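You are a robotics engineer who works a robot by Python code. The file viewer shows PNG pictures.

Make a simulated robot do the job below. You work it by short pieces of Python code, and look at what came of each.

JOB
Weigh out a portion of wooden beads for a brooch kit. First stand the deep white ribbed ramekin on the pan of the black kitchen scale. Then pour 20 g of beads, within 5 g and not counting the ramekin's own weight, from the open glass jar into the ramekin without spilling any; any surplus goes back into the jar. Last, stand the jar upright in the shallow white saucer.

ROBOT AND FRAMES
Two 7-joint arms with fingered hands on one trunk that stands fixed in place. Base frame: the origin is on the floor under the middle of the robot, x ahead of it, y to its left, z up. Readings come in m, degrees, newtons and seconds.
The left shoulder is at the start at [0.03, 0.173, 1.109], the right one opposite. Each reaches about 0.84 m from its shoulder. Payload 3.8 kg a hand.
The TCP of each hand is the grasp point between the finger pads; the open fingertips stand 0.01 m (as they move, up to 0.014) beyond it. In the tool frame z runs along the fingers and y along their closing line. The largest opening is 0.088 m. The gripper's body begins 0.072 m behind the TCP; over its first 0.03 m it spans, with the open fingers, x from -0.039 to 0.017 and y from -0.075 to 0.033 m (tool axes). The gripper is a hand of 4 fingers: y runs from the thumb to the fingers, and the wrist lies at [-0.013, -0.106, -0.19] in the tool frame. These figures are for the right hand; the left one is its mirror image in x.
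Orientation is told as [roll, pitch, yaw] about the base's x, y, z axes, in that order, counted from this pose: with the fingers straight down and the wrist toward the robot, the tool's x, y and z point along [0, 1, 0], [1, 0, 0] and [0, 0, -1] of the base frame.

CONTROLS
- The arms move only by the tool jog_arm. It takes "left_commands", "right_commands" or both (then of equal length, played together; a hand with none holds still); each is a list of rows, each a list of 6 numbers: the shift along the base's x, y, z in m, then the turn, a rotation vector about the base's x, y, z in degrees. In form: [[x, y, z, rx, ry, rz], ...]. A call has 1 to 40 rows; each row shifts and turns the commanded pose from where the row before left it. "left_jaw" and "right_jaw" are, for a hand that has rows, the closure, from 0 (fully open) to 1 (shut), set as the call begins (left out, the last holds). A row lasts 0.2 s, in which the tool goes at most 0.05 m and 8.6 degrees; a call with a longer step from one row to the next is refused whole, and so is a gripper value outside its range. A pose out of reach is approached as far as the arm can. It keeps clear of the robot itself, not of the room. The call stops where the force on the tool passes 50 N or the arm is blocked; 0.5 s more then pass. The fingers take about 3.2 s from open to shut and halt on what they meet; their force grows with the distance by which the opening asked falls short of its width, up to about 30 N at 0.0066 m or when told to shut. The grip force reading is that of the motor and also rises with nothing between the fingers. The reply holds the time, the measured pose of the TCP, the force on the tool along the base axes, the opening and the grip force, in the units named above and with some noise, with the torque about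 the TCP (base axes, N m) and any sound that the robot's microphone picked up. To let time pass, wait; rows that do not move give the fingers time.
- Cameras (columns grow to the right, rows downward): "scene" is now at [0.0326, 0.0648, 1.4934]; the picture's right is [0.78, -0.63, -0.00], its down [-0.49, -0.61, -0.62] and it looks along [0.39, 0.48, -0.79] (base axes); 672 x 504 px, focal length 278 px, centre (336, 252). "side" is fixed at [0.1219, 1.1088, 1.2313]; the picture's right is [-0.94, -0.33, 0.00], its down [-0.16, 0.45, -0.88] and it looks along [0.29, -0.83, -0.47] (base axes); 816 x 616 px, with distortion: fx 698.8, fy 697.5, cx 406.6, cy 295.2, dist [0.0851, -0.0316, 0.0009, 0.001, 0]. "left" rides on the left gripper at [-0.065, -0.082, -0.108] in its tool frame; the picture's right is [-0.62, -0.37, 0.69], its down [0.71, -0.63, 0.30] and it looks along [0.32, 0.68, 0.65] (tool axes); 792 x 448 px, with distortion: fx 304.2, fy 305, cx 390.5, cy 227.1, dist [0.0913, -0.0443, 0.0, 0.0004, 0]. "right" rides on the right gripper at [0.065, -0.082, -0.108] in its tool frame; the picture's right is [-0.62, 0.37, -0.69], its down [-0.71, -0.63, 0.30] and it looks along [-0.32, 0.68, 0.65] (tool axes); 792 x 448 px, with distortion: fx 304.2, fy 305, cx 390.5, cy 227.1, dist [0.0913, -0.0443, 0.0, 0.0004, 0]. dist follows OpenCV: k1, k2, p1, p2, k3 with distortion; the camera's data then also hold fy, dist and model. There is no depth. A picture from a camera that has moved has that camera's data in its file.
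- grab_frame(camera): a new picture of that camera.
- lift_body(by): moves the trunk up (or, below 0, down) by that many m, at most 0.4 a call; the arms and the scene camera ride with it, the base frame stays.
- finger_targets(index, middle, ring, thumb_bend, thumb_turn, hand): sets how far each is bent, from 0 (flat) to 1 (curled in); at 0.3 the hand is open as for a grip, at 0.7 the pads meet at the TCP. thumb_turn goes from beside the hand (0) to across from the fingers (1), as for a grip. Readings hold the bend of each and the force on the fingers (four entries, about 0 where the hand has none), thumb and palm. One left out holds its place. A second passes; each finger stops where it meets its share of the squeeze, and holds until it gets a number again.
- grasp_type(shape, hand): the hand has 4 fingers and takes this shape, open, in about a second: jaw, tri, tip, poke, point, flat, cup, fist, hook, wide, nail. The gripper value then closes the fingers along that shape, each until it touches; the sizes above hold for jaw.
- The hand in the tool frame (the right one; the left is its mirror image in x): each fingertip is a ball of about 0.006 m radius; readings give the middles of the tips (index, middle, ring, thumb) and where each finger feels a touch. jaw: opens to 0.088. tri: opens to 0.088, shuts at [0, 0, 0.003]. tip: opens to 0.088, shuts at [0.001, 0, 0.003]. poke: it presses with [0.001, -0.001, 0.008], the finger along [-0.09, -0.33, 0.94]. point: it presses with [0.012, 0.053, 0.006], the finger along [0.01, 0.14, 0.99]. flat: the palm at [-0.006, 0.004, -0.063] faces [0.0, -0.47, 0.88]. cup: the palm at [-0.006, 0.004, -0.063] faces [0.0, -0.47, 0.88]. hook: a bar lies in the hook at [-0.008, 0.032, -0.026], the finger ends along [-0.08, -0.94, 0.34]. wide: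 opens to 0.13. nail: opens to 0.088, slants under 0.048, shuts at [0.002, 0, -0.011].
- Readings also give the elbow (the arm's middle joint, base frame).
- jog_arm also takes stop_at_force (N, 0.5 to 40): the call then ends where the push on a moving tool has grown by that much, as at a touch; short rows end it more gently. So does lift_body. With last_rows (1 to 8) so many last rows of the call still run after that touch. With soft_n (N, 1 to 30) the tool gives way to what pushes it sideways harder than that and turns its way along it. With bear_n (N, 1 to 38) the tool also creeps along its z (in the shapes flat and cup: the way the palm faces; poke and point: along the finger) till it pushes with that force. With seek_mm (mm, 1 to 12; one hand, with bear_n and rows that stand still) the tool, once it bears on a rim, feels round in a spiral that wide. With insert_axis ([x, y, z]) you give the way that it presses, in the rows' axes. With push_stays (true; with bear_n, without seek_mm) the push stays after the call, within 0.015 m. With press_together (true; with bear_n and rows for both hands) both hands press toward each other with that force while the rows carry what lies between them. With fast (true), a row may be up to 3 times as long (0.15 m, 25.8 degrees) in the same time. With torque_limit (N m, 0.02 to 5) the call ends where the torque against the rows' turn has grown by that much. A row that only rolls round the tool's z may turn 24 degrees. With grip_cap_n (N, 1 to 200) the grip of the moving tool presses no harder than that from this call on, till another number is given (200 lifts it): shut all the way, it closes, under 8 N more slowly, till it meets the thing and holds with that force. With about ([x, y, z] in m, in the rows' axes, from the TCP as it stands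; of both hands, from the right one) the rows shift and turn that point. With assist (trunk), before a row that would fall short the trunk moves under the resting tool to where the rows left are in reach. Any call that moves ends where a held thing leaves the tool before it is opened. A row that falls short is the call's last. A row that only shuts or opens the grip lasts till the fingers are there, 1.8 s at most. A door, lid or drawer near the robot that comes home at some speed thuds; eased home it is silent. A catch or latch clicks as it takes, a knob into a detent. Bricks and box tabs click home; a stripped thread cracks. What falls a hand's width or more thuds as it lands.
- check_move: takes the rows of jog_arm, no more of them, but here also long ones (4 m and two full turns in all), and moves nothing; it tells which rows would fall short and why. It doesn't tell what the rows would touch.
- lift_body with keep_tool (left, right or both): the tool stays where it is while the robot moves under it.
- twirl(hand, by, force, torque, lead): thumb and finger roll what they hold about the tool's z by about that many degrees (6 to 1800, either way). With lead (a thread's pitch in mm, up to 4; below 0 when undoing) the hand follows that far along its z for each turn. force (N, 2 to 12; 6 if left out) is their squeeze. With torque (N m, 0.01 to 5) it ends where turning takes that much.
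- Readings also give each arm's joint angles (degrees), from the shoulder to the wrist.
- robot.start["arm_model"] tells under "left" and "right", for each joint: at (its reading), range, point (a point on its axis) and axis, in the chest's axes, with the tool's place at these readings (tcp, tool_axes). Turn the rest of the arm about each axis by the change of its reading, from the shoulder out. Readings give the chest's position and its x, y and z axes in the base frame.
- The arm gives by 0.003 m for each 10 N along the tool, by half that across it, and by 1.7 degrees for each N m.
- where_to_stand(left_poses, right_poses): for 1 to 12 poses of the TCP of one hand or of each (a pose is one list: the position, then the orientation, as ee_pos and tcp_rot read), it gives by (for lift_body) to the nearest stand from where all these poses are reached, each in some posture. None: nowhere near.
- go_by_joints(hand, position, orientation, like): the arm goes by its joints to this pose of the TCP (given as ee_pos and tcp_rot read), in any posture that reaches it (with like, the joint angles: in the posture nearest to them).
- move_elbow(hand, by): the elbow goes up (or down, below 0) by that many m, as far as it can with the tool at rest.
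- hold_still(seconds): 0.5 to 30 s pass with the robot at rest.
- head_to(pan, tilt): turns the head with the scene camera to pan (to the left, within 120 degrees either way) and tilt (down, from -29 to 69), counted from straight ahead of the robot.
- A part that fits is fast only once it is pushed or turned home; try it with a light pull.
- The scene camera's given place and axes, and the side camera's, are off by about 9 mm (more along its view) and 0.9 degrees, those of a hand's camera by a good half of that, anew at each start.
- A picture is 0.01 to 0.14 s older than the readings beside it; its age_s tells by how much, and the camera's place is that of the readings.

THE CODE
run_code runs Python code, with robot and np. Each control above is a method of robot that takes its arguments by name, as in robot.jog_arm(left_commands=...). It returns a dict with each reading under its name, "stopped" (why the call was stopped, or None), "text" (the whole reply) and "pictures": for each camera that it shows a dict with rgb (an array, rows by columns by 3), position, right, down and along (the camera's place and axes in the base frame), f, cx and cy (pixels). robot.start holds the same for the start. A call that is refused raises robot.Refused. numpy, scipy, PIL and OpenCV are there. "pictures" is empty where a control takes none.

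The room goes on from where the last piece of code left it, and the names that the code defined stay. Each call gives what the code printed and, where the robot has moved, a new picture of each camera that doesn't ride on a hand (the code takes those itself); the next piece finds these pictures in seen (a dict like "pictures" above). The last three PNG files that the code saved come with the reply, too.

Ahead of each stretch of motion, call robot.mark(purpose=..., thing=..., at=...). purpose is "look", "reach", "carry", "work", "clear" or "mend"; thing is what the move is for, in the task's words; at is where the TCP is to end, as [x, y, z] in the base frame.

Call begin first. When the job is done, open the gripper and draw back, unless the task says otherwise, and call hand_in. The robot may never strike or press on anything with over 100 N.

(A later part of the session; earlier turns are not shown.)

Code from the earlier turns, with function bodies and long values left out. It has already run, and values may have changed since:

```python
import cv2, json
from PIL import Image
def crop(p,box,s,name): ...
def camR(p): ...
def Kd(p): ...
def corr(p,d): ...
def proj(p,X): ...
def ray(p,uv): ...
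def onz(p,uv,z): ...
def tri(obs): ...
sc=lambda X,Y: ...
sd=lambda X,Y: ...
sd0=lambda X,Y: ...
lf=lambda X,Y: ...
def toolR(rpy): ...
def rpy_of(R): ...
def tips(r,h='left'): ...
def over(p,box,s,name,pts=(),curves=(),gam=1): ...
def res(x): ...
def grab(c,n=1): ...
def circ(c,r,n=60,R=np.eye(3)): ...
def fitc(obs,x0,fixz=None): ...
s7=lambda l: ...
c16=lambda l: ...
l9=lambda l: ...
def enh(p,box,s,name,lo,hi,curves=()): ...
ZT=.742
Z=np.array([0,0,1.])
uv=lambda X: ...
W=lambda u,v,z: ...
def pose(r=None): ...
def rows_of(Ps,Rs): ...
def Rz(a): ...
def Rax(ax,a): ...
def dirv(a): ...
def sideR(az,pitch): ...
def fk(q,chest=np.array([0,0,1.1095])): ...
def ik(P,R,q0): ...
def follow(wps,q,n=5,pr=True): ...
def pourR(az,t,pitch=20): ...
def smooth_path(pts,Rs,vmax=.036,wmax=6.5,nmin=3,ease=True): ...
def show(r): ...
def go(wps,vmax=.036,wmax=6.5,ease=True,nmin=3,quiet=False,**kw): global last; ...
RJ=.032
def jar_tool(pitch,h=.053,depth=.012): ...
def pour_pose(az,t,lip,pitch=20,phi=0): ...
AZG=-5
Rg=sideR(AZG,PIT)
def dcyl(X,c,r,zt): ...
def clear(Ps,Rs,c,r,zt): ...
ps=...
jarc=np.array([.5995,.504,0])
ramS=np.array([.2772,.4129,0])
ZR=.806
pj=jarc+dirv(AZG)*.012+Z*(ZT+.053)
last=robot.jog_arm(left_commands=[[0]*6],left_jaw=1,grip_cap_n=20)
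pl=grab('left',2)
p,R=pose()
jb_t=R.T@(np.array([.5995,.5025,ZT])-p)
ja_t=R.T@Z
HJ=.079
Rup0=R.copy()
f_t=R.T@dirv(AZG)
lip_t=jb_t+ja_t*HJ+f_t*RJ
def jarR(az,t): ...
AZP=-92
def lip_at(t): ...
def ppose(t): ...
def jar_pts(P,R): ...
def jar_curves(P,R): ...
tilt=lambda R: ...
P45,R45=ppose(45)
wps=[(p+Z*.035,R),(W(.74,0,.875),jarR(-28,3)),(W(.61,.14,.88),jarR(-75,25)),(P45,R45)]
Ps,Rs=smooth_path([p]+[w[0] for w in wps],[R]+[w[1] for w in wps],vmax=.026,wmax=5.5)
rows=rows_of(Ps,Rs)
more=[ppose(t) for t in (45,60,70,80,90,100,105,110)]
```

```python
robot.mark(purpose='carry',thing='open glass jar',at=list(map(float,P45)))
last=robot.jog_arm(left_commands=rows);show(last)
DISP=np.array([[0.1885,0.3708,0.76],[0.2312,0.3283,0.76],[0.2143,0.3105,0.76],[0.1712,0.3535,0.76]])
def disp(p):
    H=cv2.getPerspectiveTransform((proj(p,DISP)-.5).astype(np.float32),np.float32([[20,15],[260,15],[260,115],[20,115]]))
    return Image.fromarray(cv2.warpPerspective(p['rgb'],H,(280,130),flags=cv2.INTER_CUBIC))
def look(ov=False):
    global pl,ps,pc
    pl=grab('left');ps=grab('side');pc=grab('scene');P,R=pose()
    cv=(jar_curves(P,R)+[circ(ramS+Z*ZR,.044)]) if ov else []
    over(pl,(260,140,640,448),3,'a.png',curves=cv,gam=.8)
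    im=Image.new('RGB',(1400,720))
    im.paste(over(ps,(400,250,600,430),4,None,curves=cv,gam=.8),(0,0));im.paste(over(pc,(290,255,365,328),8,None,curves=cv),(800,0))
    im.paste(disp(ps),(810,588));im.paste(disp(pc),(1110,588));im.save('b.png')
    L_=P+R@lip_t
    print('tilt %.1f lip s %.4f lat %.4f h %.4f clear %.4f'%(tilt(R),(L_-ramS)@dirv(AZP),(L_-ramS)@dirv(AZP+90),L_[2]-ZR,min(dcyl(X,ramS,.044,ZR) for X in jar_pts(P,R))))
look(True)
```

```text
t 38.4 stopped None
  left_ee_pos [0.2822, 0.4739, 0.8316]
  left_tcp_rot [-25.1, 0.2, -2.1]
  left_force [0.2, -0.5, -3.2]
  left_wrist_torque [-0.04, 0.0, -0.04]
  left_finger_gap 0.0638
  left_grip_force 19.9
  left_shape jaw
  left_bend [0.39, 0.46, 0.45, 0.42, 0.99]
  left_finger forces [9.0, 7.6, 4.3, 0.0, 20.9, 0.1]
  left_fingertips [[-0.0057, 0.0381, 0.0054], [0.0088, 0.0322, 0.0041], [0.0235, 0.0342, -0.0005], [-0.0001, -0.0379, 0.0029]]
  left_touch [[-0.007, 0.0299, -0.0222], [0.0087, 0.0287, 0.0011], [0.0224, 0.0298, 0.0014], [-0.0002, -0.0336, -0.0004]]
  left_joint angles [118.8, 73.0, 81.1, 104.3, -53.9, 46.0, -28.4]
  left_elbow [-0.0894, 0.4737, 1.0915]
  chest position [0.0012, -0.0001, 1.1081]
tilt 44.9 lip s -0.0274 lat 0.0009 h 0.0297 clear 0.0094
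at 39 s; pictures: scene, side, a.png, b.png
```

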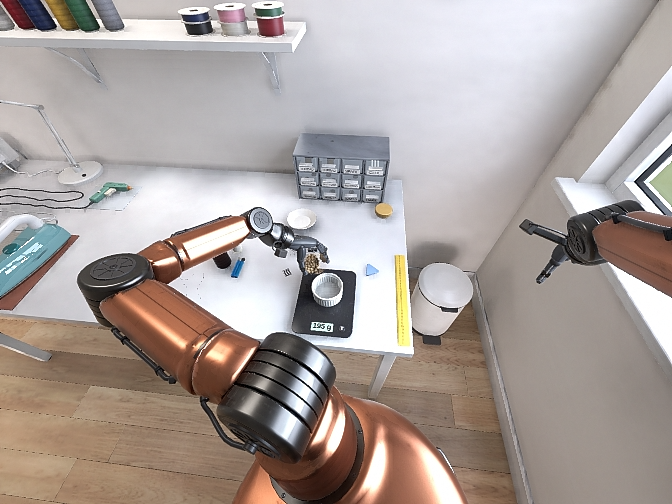

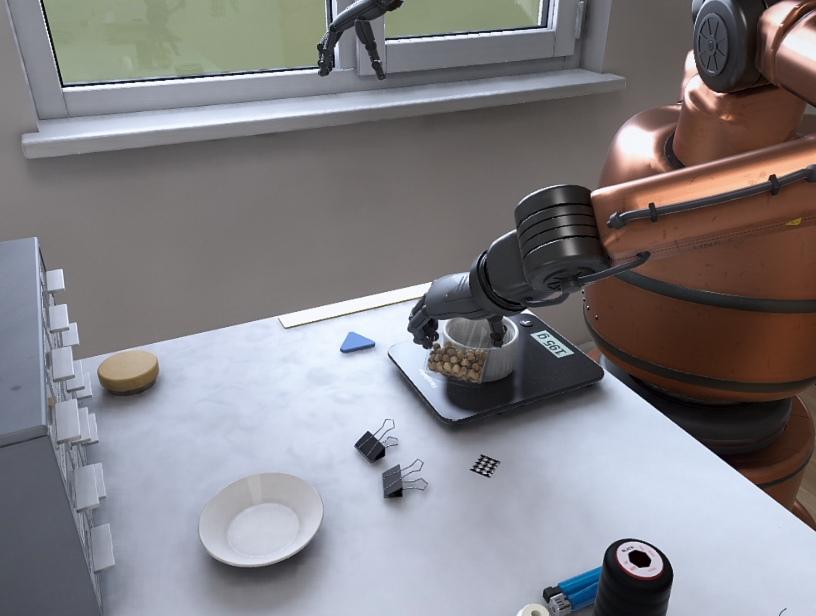

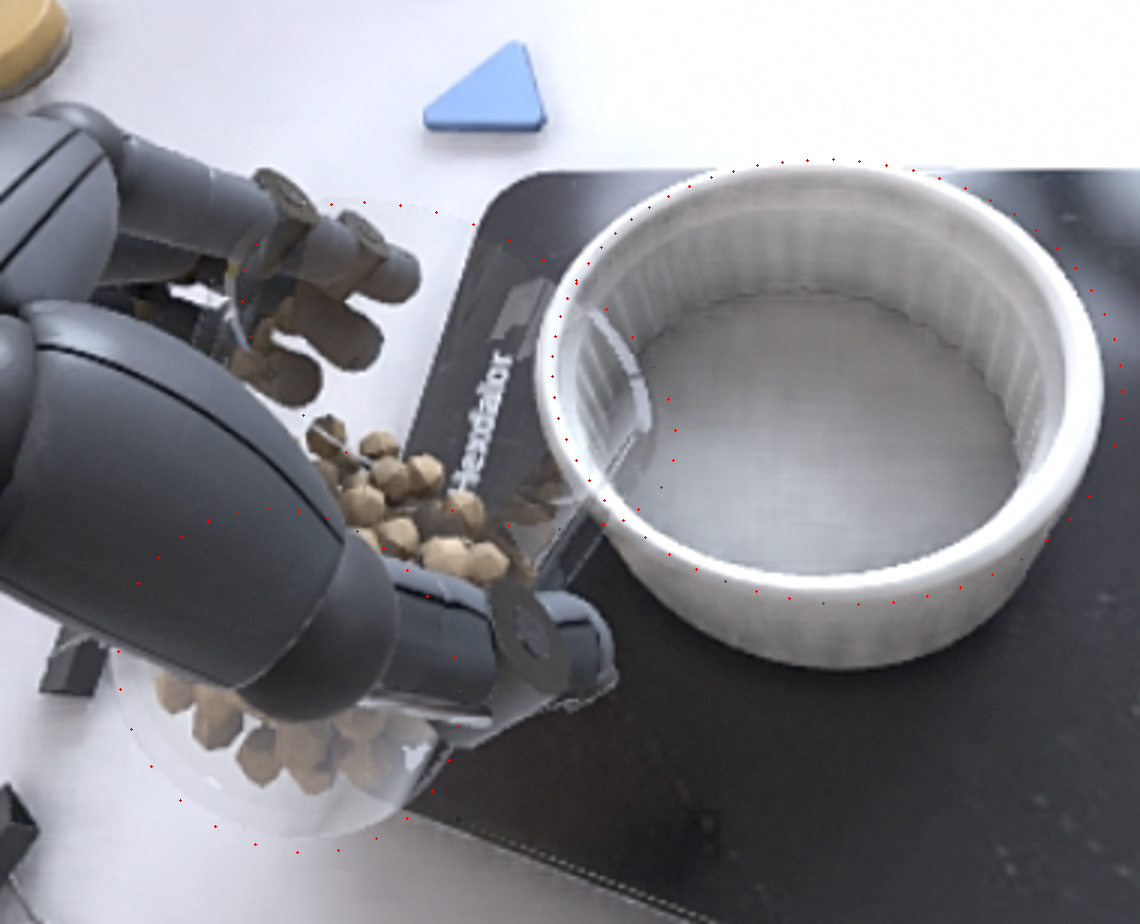

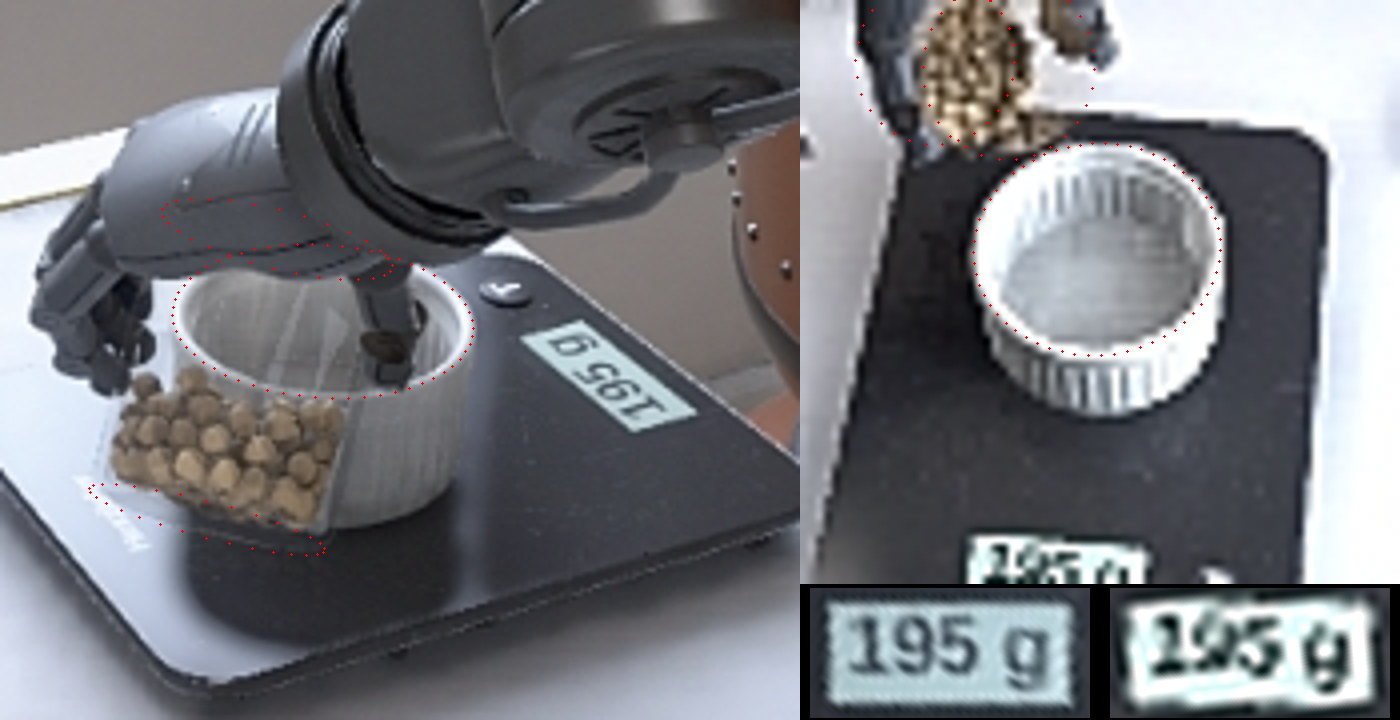

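```python
tcur=45.
def tilt_to(t,step=1.0,wait=0):
    global tcur,last
    n=max(1,int(round(abs(t-tcur)/step)));ts=np.linspace(tcur,t,n+1);m=[ppose(x) for x in ts]
    last=robot.jog_arm(left_commands=rows_of([a for a,b in m],[b for a,b in m])+[[0]*6]*wait);tcur=t
    print('t',last['clock'],'cmd',t,last['stopped'],last['left_finger forces'],last['left_joint angles'],[ (k,last[k]) for k in last if 'sound' in k or 'heard' in k])
robot.mark(purpose='work',thing='wooden beads',at=list(map(float,ppose(90)[0])))
tilt_to(66,1.5);look(True)
```

```text
t 41.8 cmd 66 None [10.4, 6.6, 3.7, 0.1, 20.8, 0.0] [119.0, 54.2, 70.1, 122.7, -82.7, 18.3, -3.4] []
tilt 66.2 lip s -0.0169 lat 0.0014 h 0.0197 clear 0.0074
at 42 s; pictures: scene, side, a.png, b.png
```

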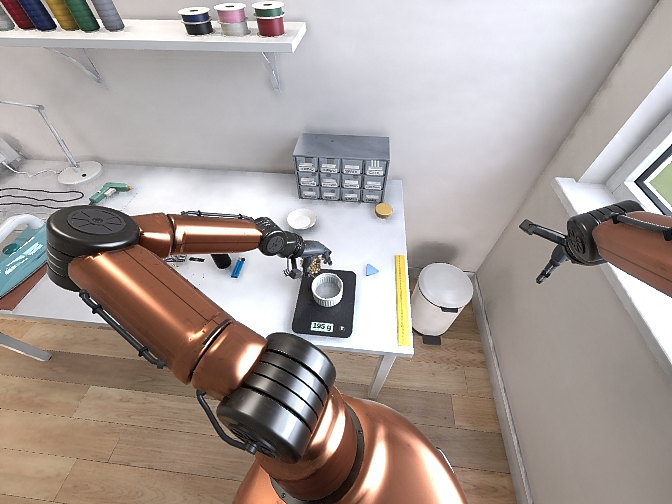

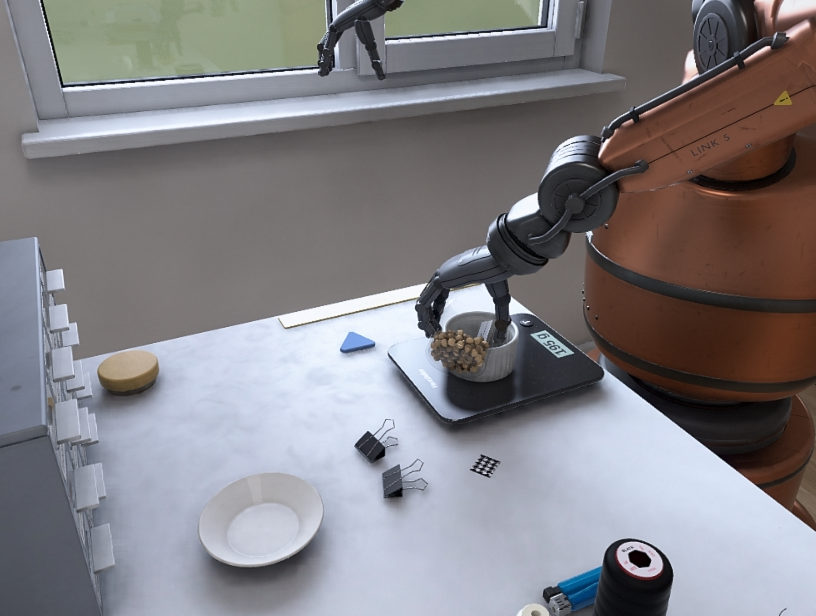

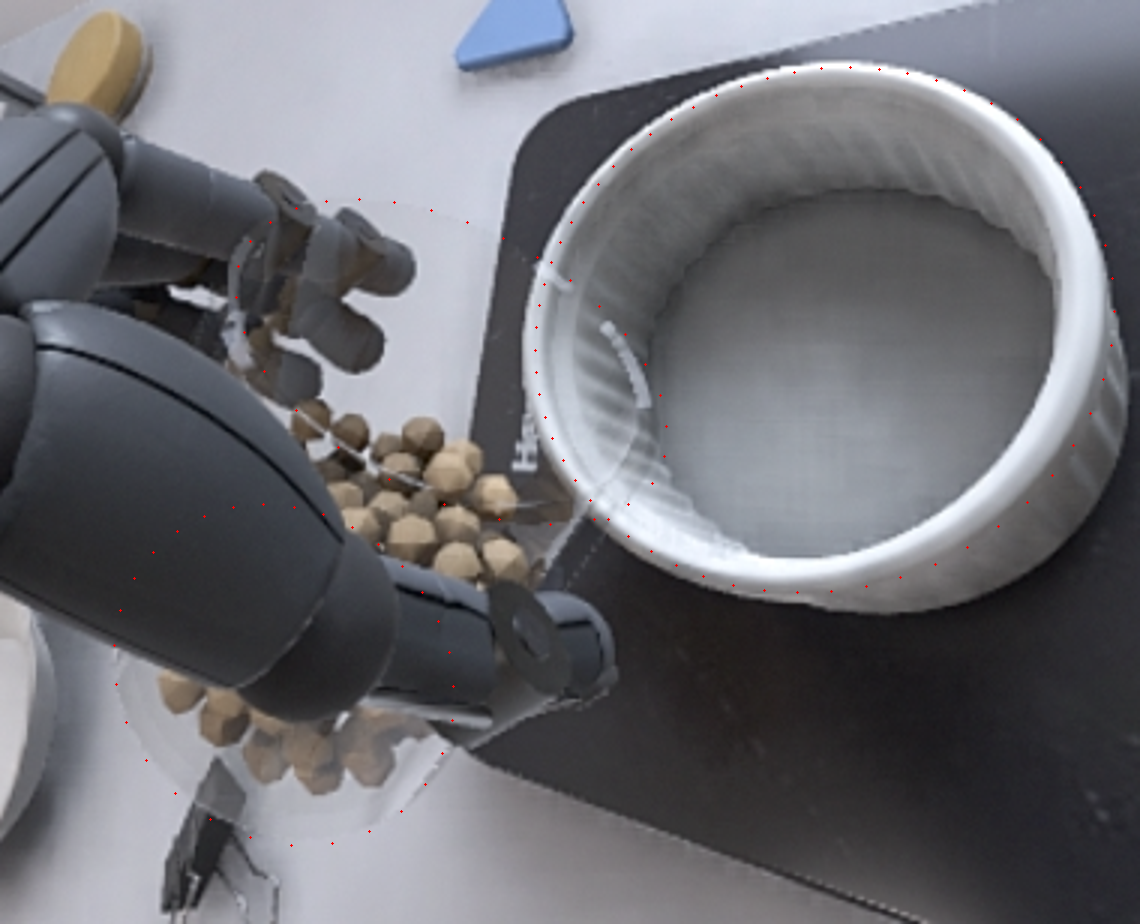

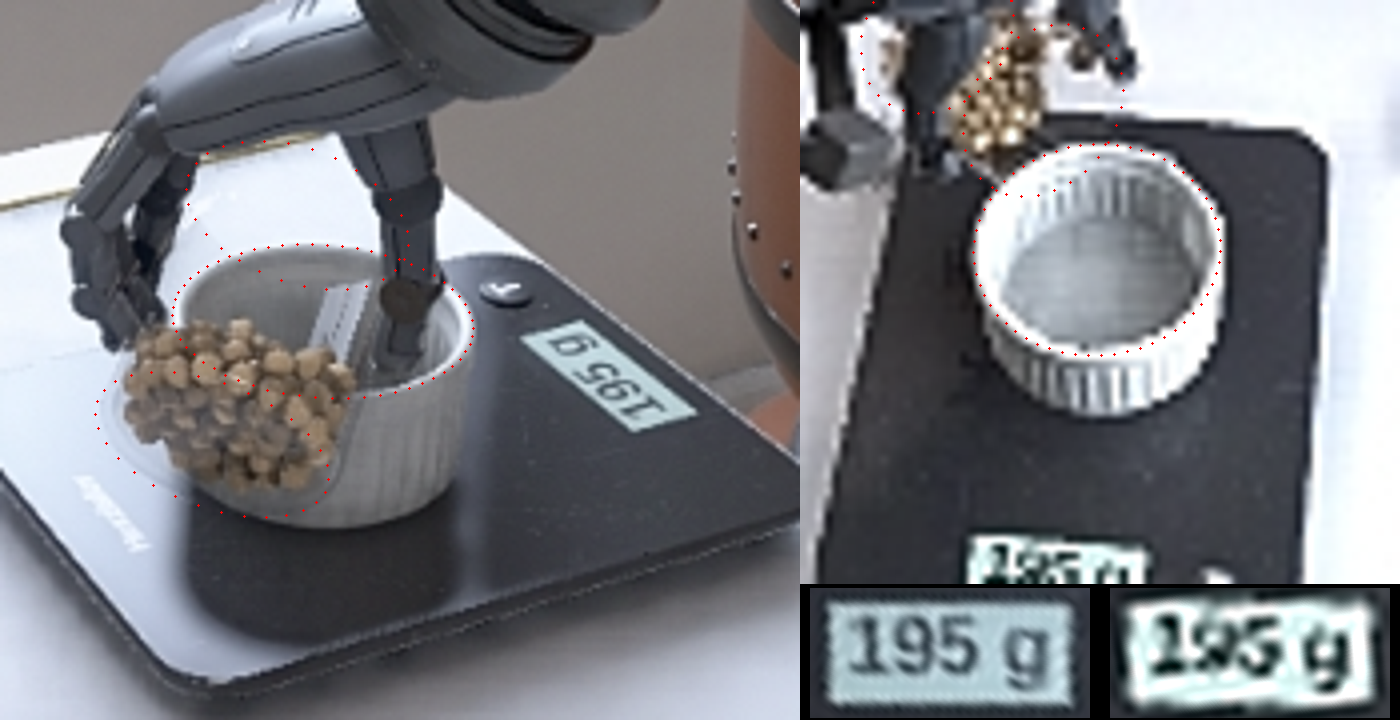

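```python
tilt_to(79,1.0);look(True)
```

```text
t 45.2 cmd 79 None [10.2, 6.6, 3.6, 0.0, 20.7, 0.0] [121.5, 59.4, 75.2, 131.9, -125.8, 30.0, 29.2] []
tilt 78.9 lip s -0.0143 lat 0.0005 h 0.0147 clear 0.0090
at 46 s; pictures: scene, side, a.png, b.png
```

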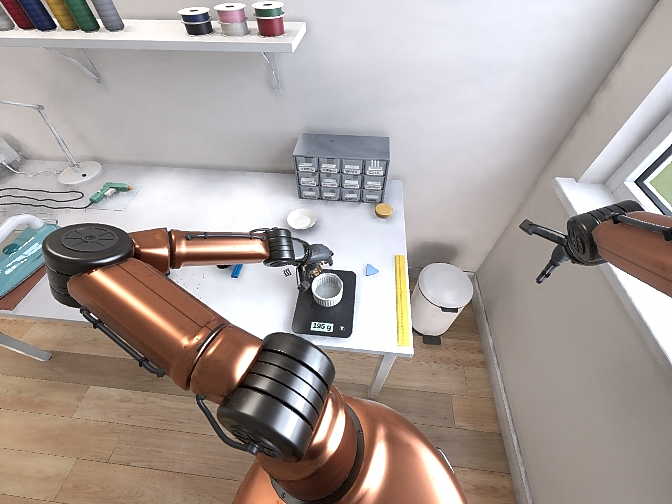

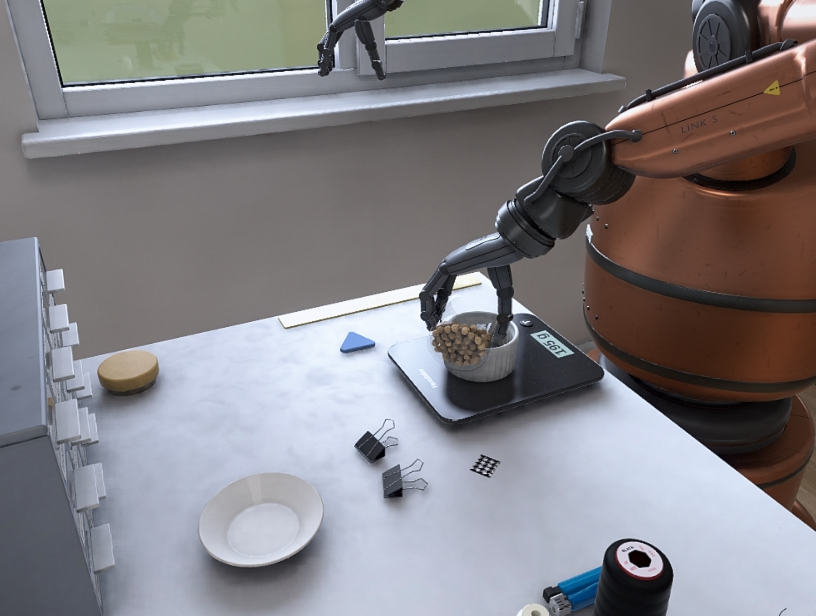

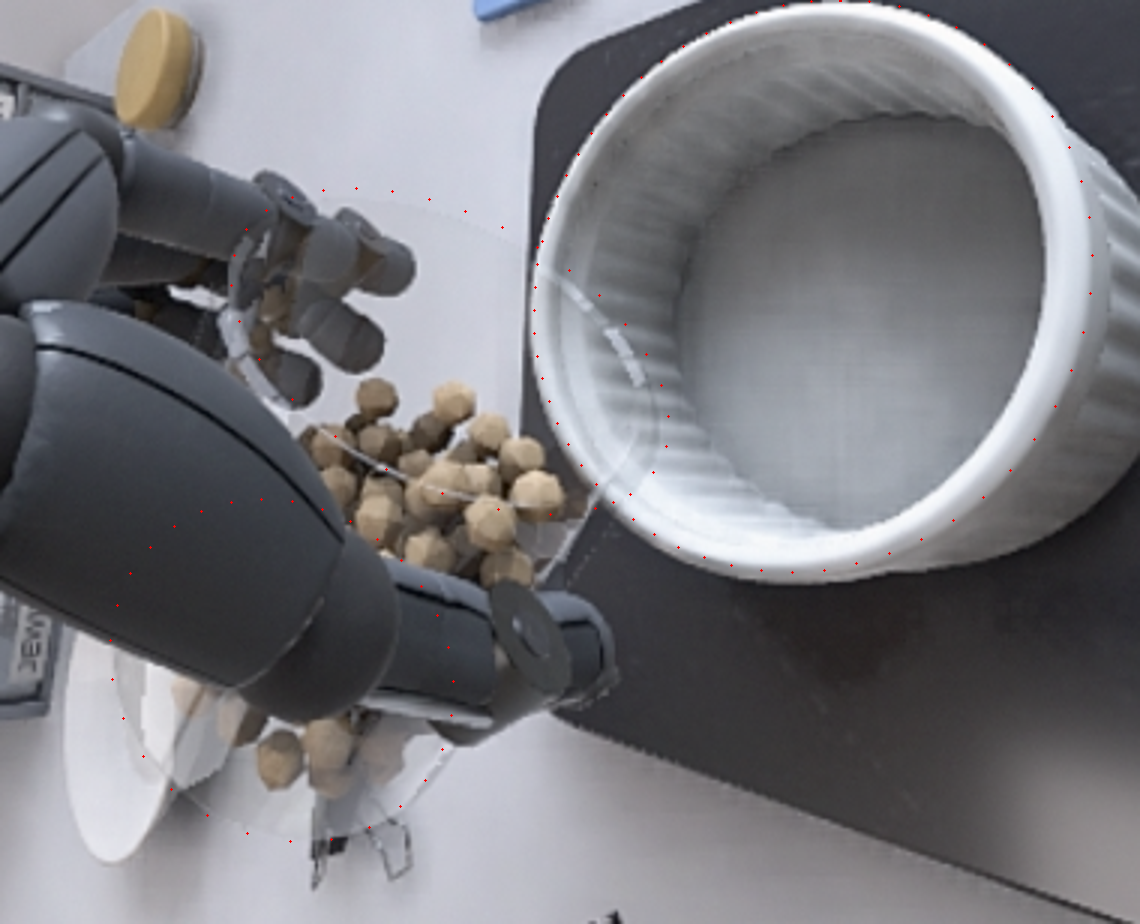

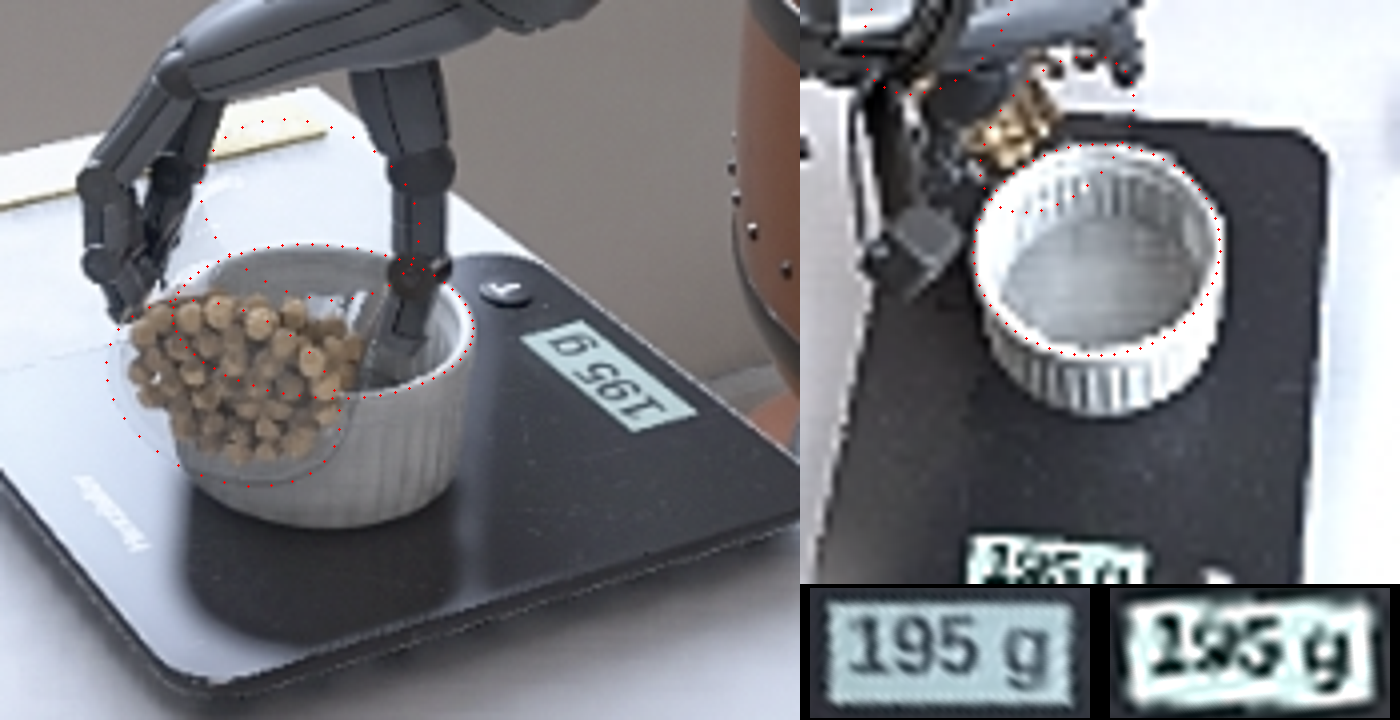

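```python
q=np.array(last['left_joint angles'])
for t in range(80,121,4):
    q,e=ik(*ppose(t),q);print(t,np.round(q),round(e,2),fk(q)[2][3])
m=[ppose(t) for t in np.arange(79,119.1,1)]
ck=robot.check_move(left_commands=rows_of([a for a,b in m],[b for a,b in m]));print(ck['text'],ck.keys())
```

```text
80 [ 122.   60.   75.  132. -128.   31.   30.] 0.0 [-0.0898  0.4702  1.1627]
84 [ 122.   63.   76.  135. -135.   37.   32.] 0.01 [-0.0946  0.4705  1.1479]
88 [ 122.   66.   77.  137. -141.   42.   34.] 0.01 [-0.0968  0.4709  1.1345]
92 [ 121.   68.   76.  140. -147.   48.   35.] 0.0 [-0.0971  0.4715  1.1232]
96 [ 121.   69.   76.  142. -152.   52.   36.] 0.0 [-0.0957  0.4724  1.1134]
100 [ 120.   71.   75.  144. -158.   57.   37.] 0.0 [-0.0928  0.4736  1.1038]
104 [ 119.   75.   75.  144. -161.   62.   33.] 6.43 [-0.0924  0.4723  1.0798]
108 [ 123.  108.   87.  144. -161.   76.   -2.] 13.52 [-0.1074  0.3979  0.9202]
112 [ 123.  111.   89.  144. -161.   77.   -8.] 24.95 [-0.1051  0.3871  0.9065]
116 [ 124.  115.   91.  144. -161.   76.  -15.] 38.57 [-0.1048  0.3731  0.8925]
120 [ 125.  115.   91.  144. -161.   75.  -18.] 52.56 [-0.1086  0.3714  0.8933]
every row is in reach
left fingertips at the last pose, as now bent (base frame): [[0.322, 0.438, 0.837], [0.314, 0.447, 0.848], [0.316, 0.453, 0.862], [0.245, 0.442, 0.842]] dict_keys(['stopped', 'text', 'every row is in reach', 'left fingertips at the last pose, as now bent (base frame)', 'pictures'])
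at 46 s; pictures: scene, side
```

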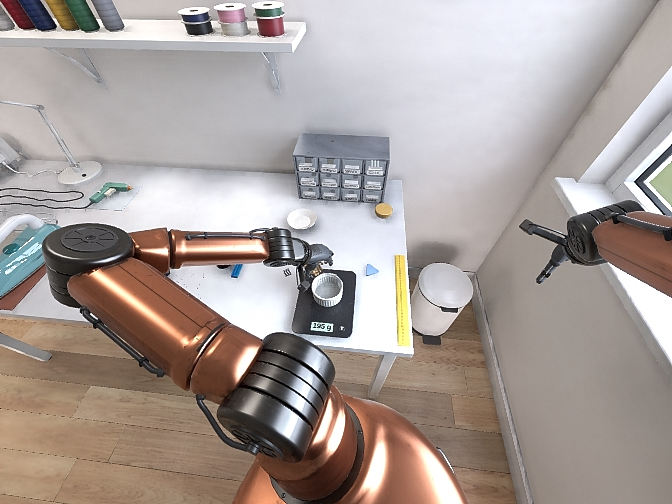

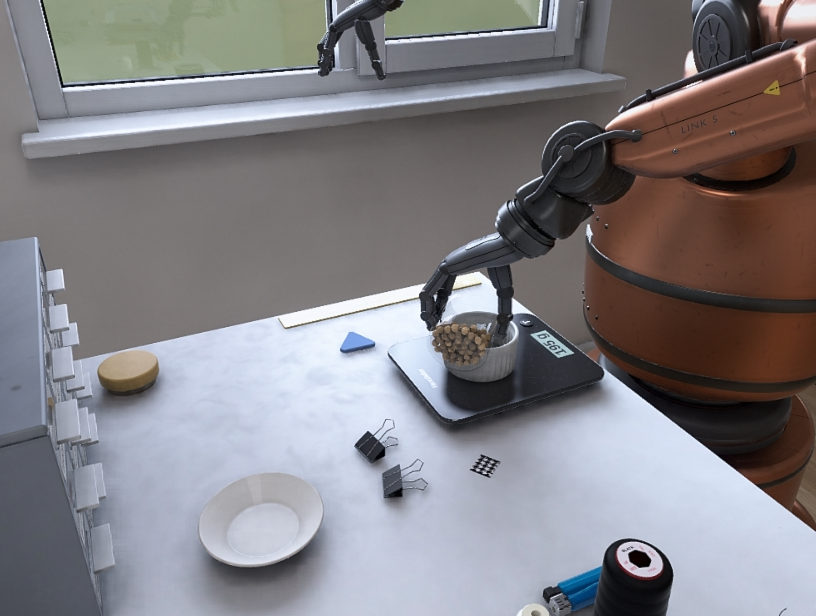

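```python
g_t=np.cross(ja_t,f_t)
def pp(t,az=-92,phi=0,s=None,h=None):
    R=Rax(np.cross(Z,dirv(az)),t)@Rz(az+phi-AZG)@Rup0
    lt=jb_t+ja_t*HJ+RJ*(np.cos(np.radians(phi))*f_t-np.sin(np.radians(phi))*g_t)
    if s is None: s=np.interp(t,[45,60,70,90,110],[-.028,-.02,-.016,-.014,-.014])
    if h is None: h=max(0,(s+.044)*np.tan(np.radians(90-t)))+np.interp(t,[45,65,90,110],[.014,.008,.008,.008])
    return ramS+dirv(az)*s+Z*(ZR+h)-R@lt,R
q0=np.array(last['left_joint angles'])
for dz in (0,.1):
 for az in (-92,-110,-125):
  for phi in (0,-15):
    q=q0.copy()
    for k in (.25,.5,.75,1):
        P,R=pp(79+9*k,-92+(az+92)*k,phi*k);q,e=ik(P-Z*dz*k,R,q)
    out=[np.round(q).astype(int).tolist()]
    for t in (92,96,100,104,108,112):
        P,R=pp(t,az,phi);q,e=ik(P-Z*dz,R,q)
        if t in(100,112): out.append((np.round(q).astype(int).tolist(),float(round(e,1))))
    print(dz,az,phi,*out)
```

```text
0 -92 0 [122, 66, 77, 137, -141, 42, 34] ([120, 71, 75, 144, -158, 57, 37], 0.0) ([123, 111, 89, 144, -161, 77, -8], 25.0)
0 -92 -15 [109, 53, 71, 133, -124, 47, 32] ([105, 56, 69, 140, -140, 63, 42], 0.0) ([98, 60, 63, 144, -152, 80, 46], 2.0)
0 -110 0 [118, 55, 70, 131, -130, 21, 16] ([123, 67, 75, 139, -150, 36, 19], 0.0) ([126, 83, 77, 144, -161, 50, 6], 5.1)
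0 -110 -15 [107, 47, 66, 130, -116, 32, 12] ([110, 55, 70, 139, -140, 48, 24], 0.0) ([109, 62, 67, 144, -158, 63, 28], 5.5)
0 -125 0 [104, 40, 51, 126, -124, -3, 9] ([121, 58, 70, 134, -142, 17, 6], 0.0) ([126, 69, 72, 140, -161, 27, 7], 2.4)
0 -125 -15 [103, 43, 60, 127, -102, 21, -13] ([112, 55, 71, 136, -134, 37, 5], 0.0) ([117, 65, 72, 144, -156, 49, 9], 0.0)
0.1 -92 0 [119, 82, 65, 128, -156, 42, 30] ([126, 108, 76, 132, -161, 60, 1], 12.5) ([126, 115, 82, 133, -161, 65, -14], 55.3)
0.1 -92 -15 [106, 71, 61, 125, -141, 51, 31] ([104, 75, 59, 131, -157, 66, 38], 0.0) ([56, 54, 11, 133, -161, 70, 88], 11.3)
0.1 -110 0 [114, 73, 60, 122, -144, 24, 14] ([121, 85, 65, 129, -161, 36, 10], 0.0) ([126, 102, 72, 131, -161, 46, -13], 26.1)
0.1 -110 -15 [103, 65, 57, 122, -135, 37, 14] ([107, 73, 59, 130, -156, 51, 21], 0.0) ([125, 115, 79, 134, -161, 69, -28], 23.3)
0.1 -125 0 [104, 61, 49, 117, -134, 5, 4] ([117, 75, 60, 124, -152, 19, 0], 0.0) ([126, 90, 65, 128, -161, 26, -14], 3.6)
0.1 -125 -15 [98, 60, 50, 119, -126, 24, -1] ([108, 71, 58, 128, -151, 38, 6], 0.0) ([124, 101, 71, 133, -161, 54, -25], 0.1)
at 46 s; pictures: none, as the robot has not moved
```

```python
st=np.array([79.,-92.,0.])
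def pour_to(t,az=None,phi=None,step=1.0,wait=0,n=None,quiet=False):
    global st,last
    new=np.array([t,st[1] if az is None else az,st[2] if phi is None else phi])
    n=n or max(1,int(round(abs(t-st[0])/step)))
    m=[pp(*(st+(new-st)*k)) for k in np.linspace(0,1,n+1)]
    last=robot.jog_arm(left_commands=rows_of([a for a,b in m],[b for a,b in m])+[[0]*6]*wait);st=new
    if not quiet: print('t',last['clock'],'cmd',t,last['stopped'],last['left_finger forces'],last['left_joint angles'],[ (k,last[k]) for k in last if 'sound' in k or 'heard' in k])
def look(ov=False):
    global pl,ps,pc
    pl=grab('left');ps=grab('side');pc=grab('scene');P,R=pose()
    cv=(jar_curves(P,R)+[circ(ramS+Z*ZR,.044)]) if ov else []
    over(pl,(290,80,680,420),3,'a.png',curves=cv,gam=.8)
    im=Image.new('RGB',(1400,720))
    im.paste(over(ps,(400,250,600,430),4,None,curves=cv,gam=.8),(0,0));im.paste(over(pc,(290,255,365,328),8,None,curves=cv),(800,0))
    im.paste(disp(ps),(810,588));im.paste(disp(pc),(1110,588));im.save('b.png')
    rim=circ(jb_t+ja_t*HJ,RJ,360,np.array([f_t,g_t,ja_t]).T)@R.T+P;L_=rim[rim[:,2].argmin()]
    print('tilt %.1f lip s %.4f lat %.4f h %.4f clear %.4f tips %.4f'%(tilt(R),(L_-ramS)@dirv(AZP),(L_-ramS)@dirv(AZP+90),L_[2]-ZR,min(dcyl(X,ramS,.044,ZR) for X in jar_pts(P,R)),min(dcyl(X,ramS,.044,ZR) for X in tips(last))-.007))
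pour_to(87,phi=-15,n=12);look(True)
```

```text
t 48.4 cmd 87 None [7.4, 8.7, 4.7, 0.0, 20.1, 0.1] [109.5, 52.4, 71.6, 132.8, -122.2, 45.7, 31.3] []
tilt 86.9 lip s -0.0127 lat 0.0008 h 0.0108 clear 0.0092 tips 0.0090
at 49 s; pictures: scene, side, a.png, b.png
```

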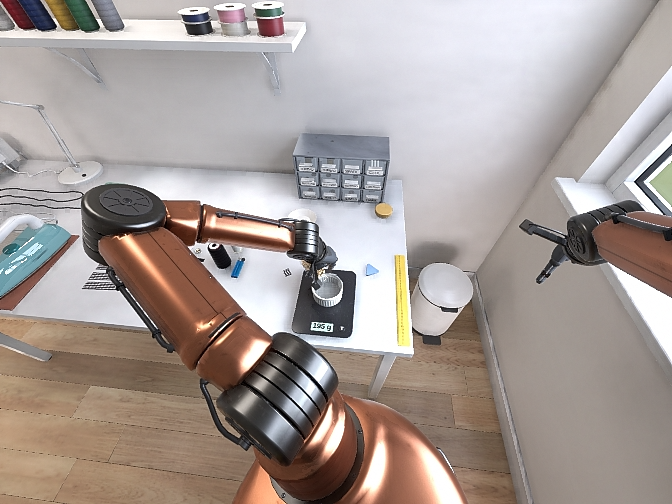

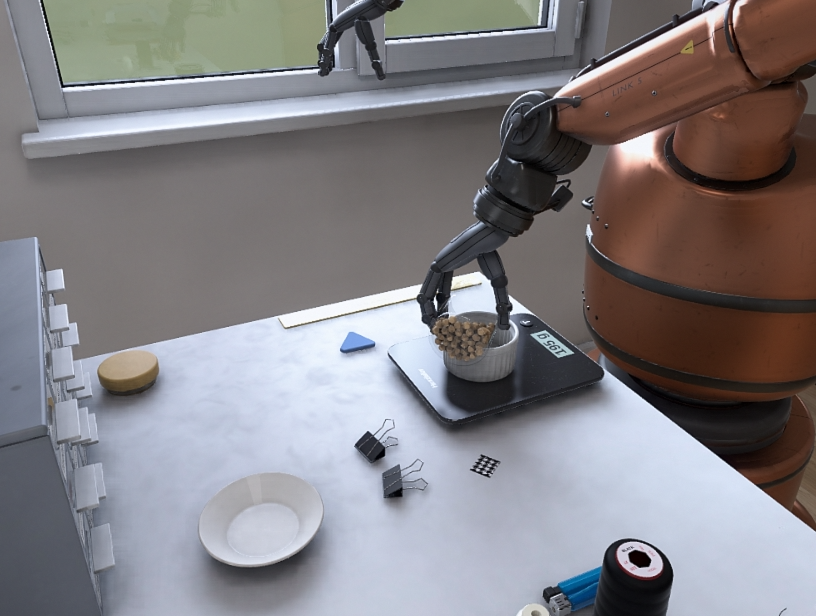

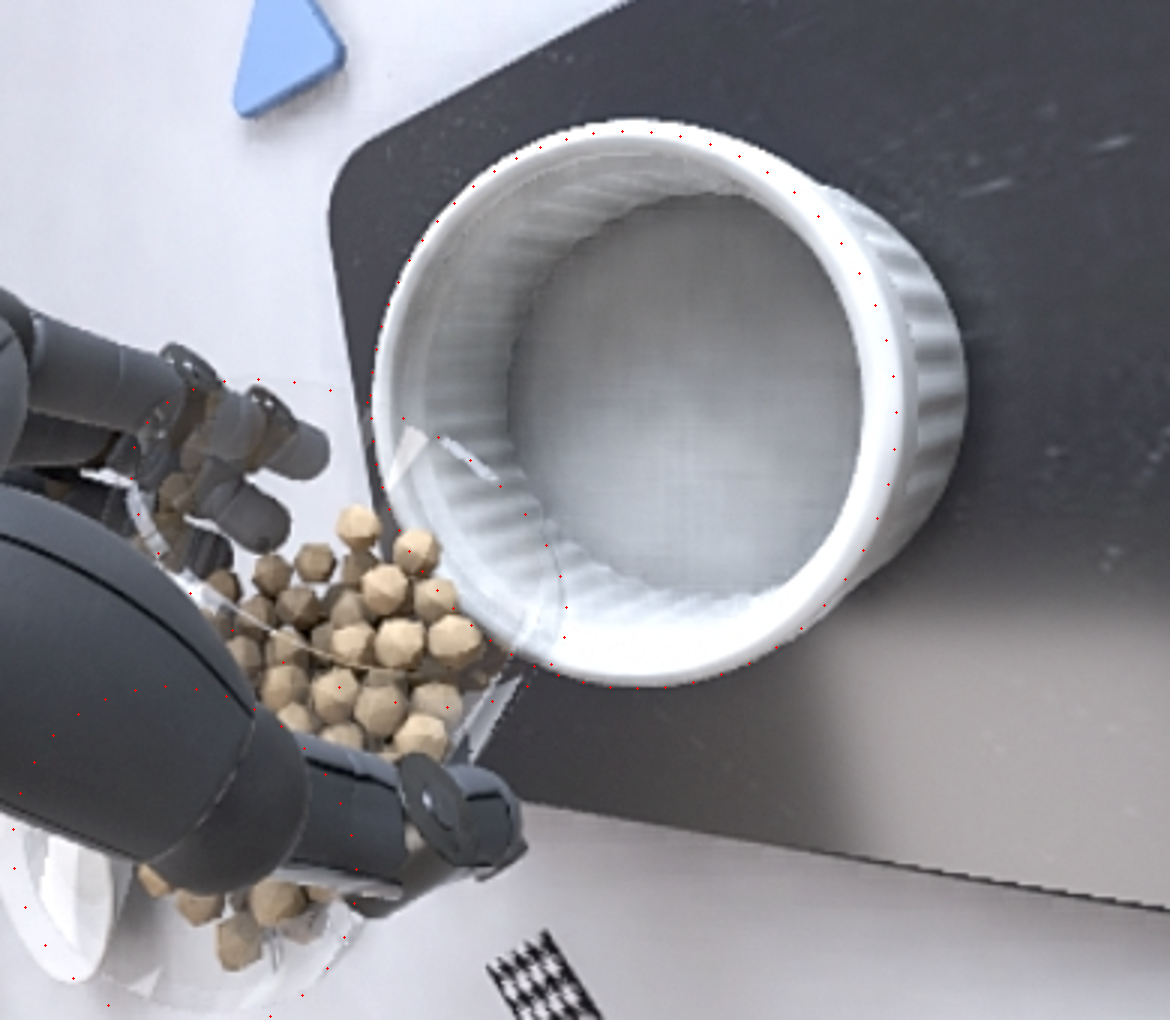

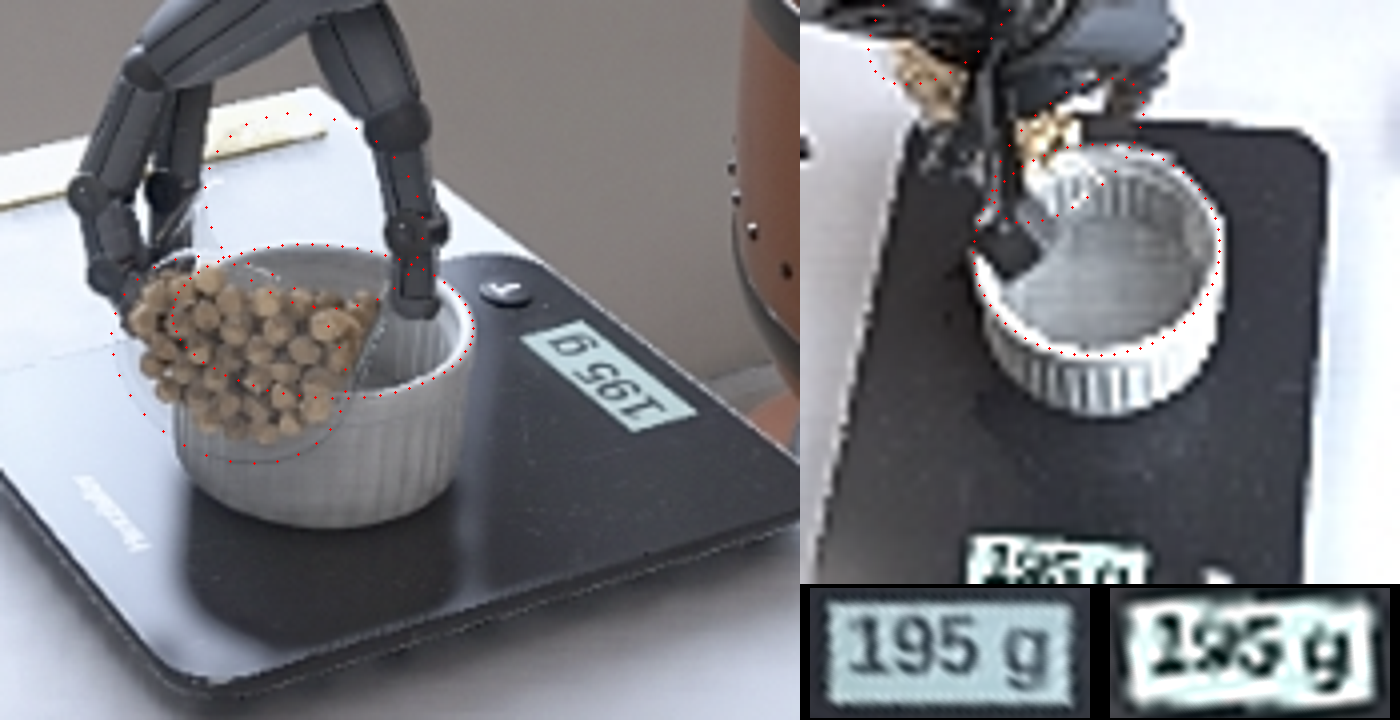

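```python
pour_to(92,step=.6);look()
```

```text
t 50.7 cmd 92 None [7.8, 8.4, 4.2, 0.0, 20.3, 0.1] [108.4, 53.6, 71.0, 135.6, -129.8, 51.3, 36.1] []
tilt 91.6 lip s -0.0127 lat 0.0005 h 0.0076 clear 0.0076 tips 0.0076
at 51 s; pictures: scene, side, a.png, b.png
```

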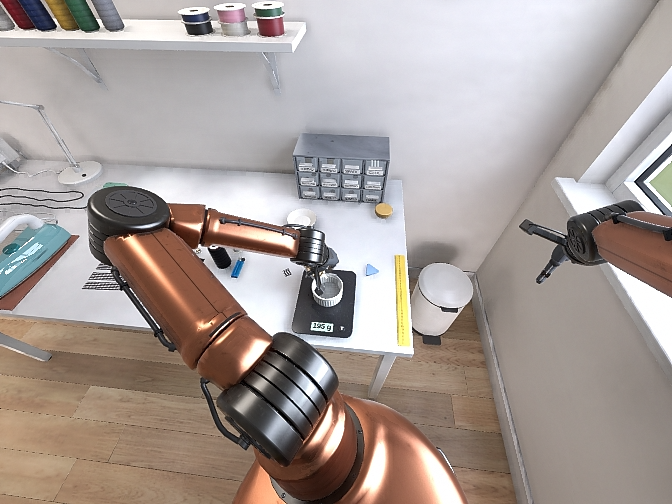

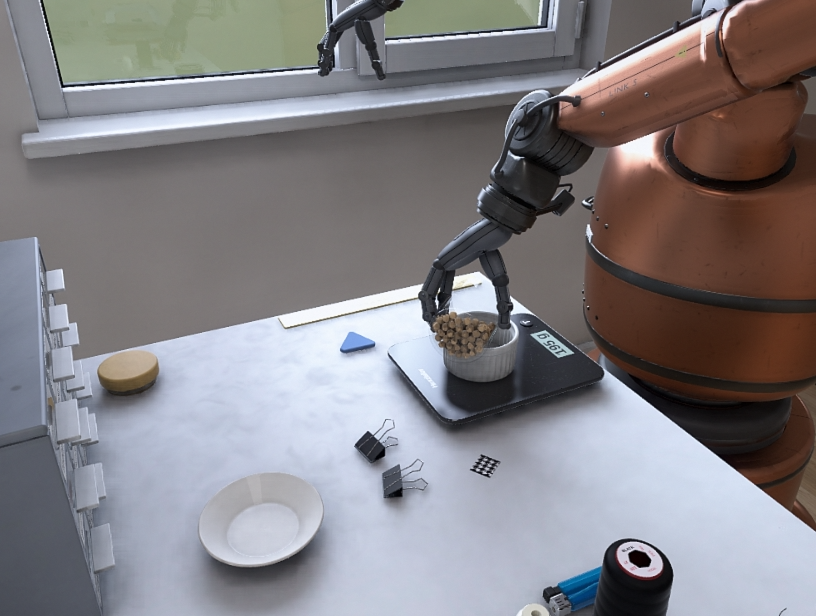

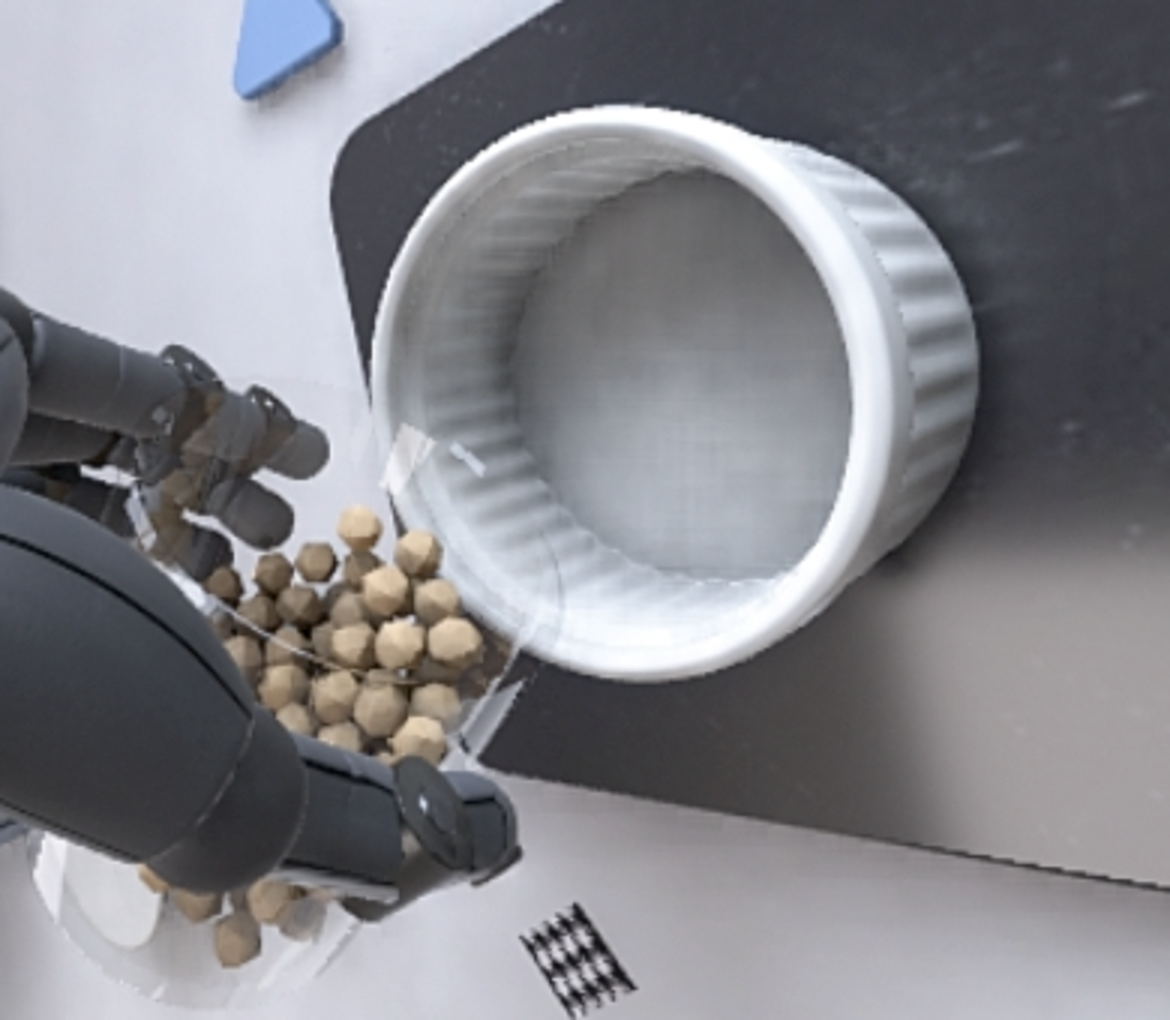

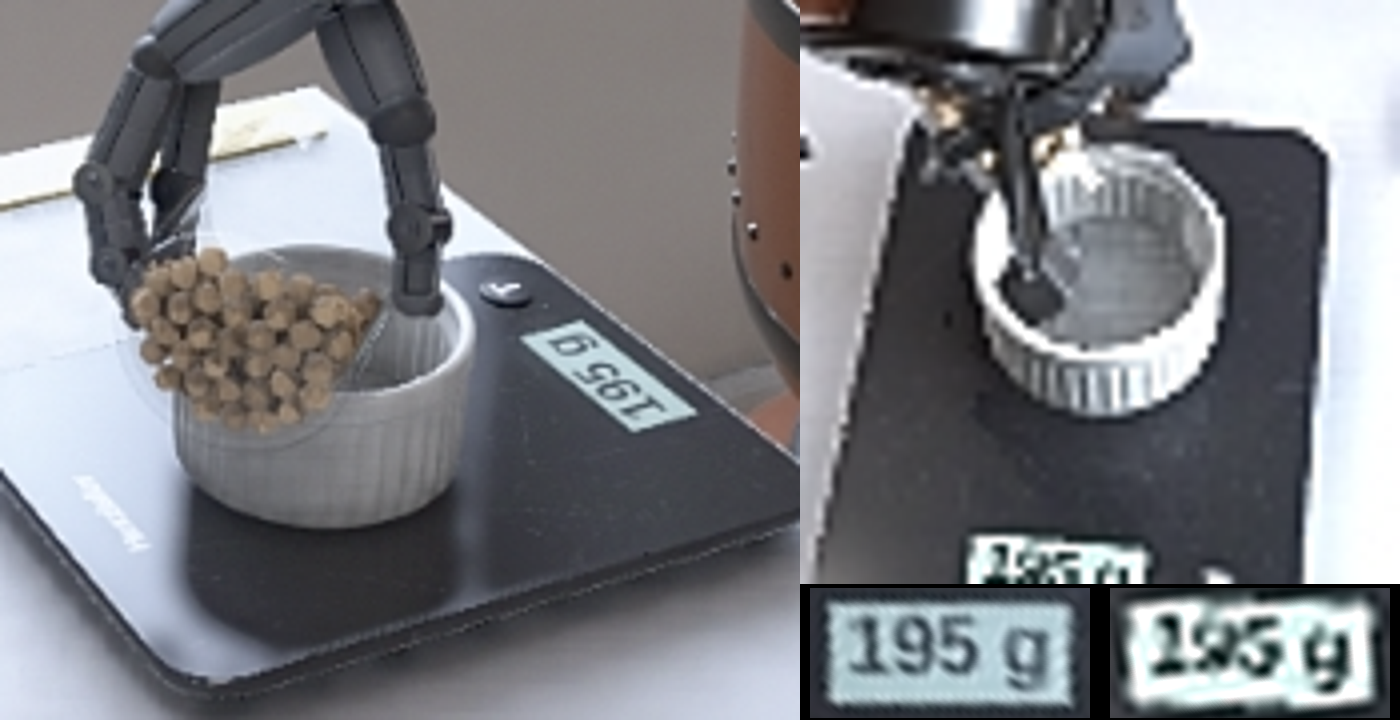

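```python
pour_to(95.5,step=.5);look()
```

```text
t 52.6 cmd 95.5 None [8.1, 8.4, 3.9, 0.0, 20.0, 0.0] [107.0, 54.4, 70.3, 138.0, -135.0, 56.5, 39.6] []
tilt 95.5 lip s -0.0126 lat 0.0005 h 0.0077 clear 0.0077 tips 0.0090
at 53 s; pictures: scene, side, a.png, b.png
```

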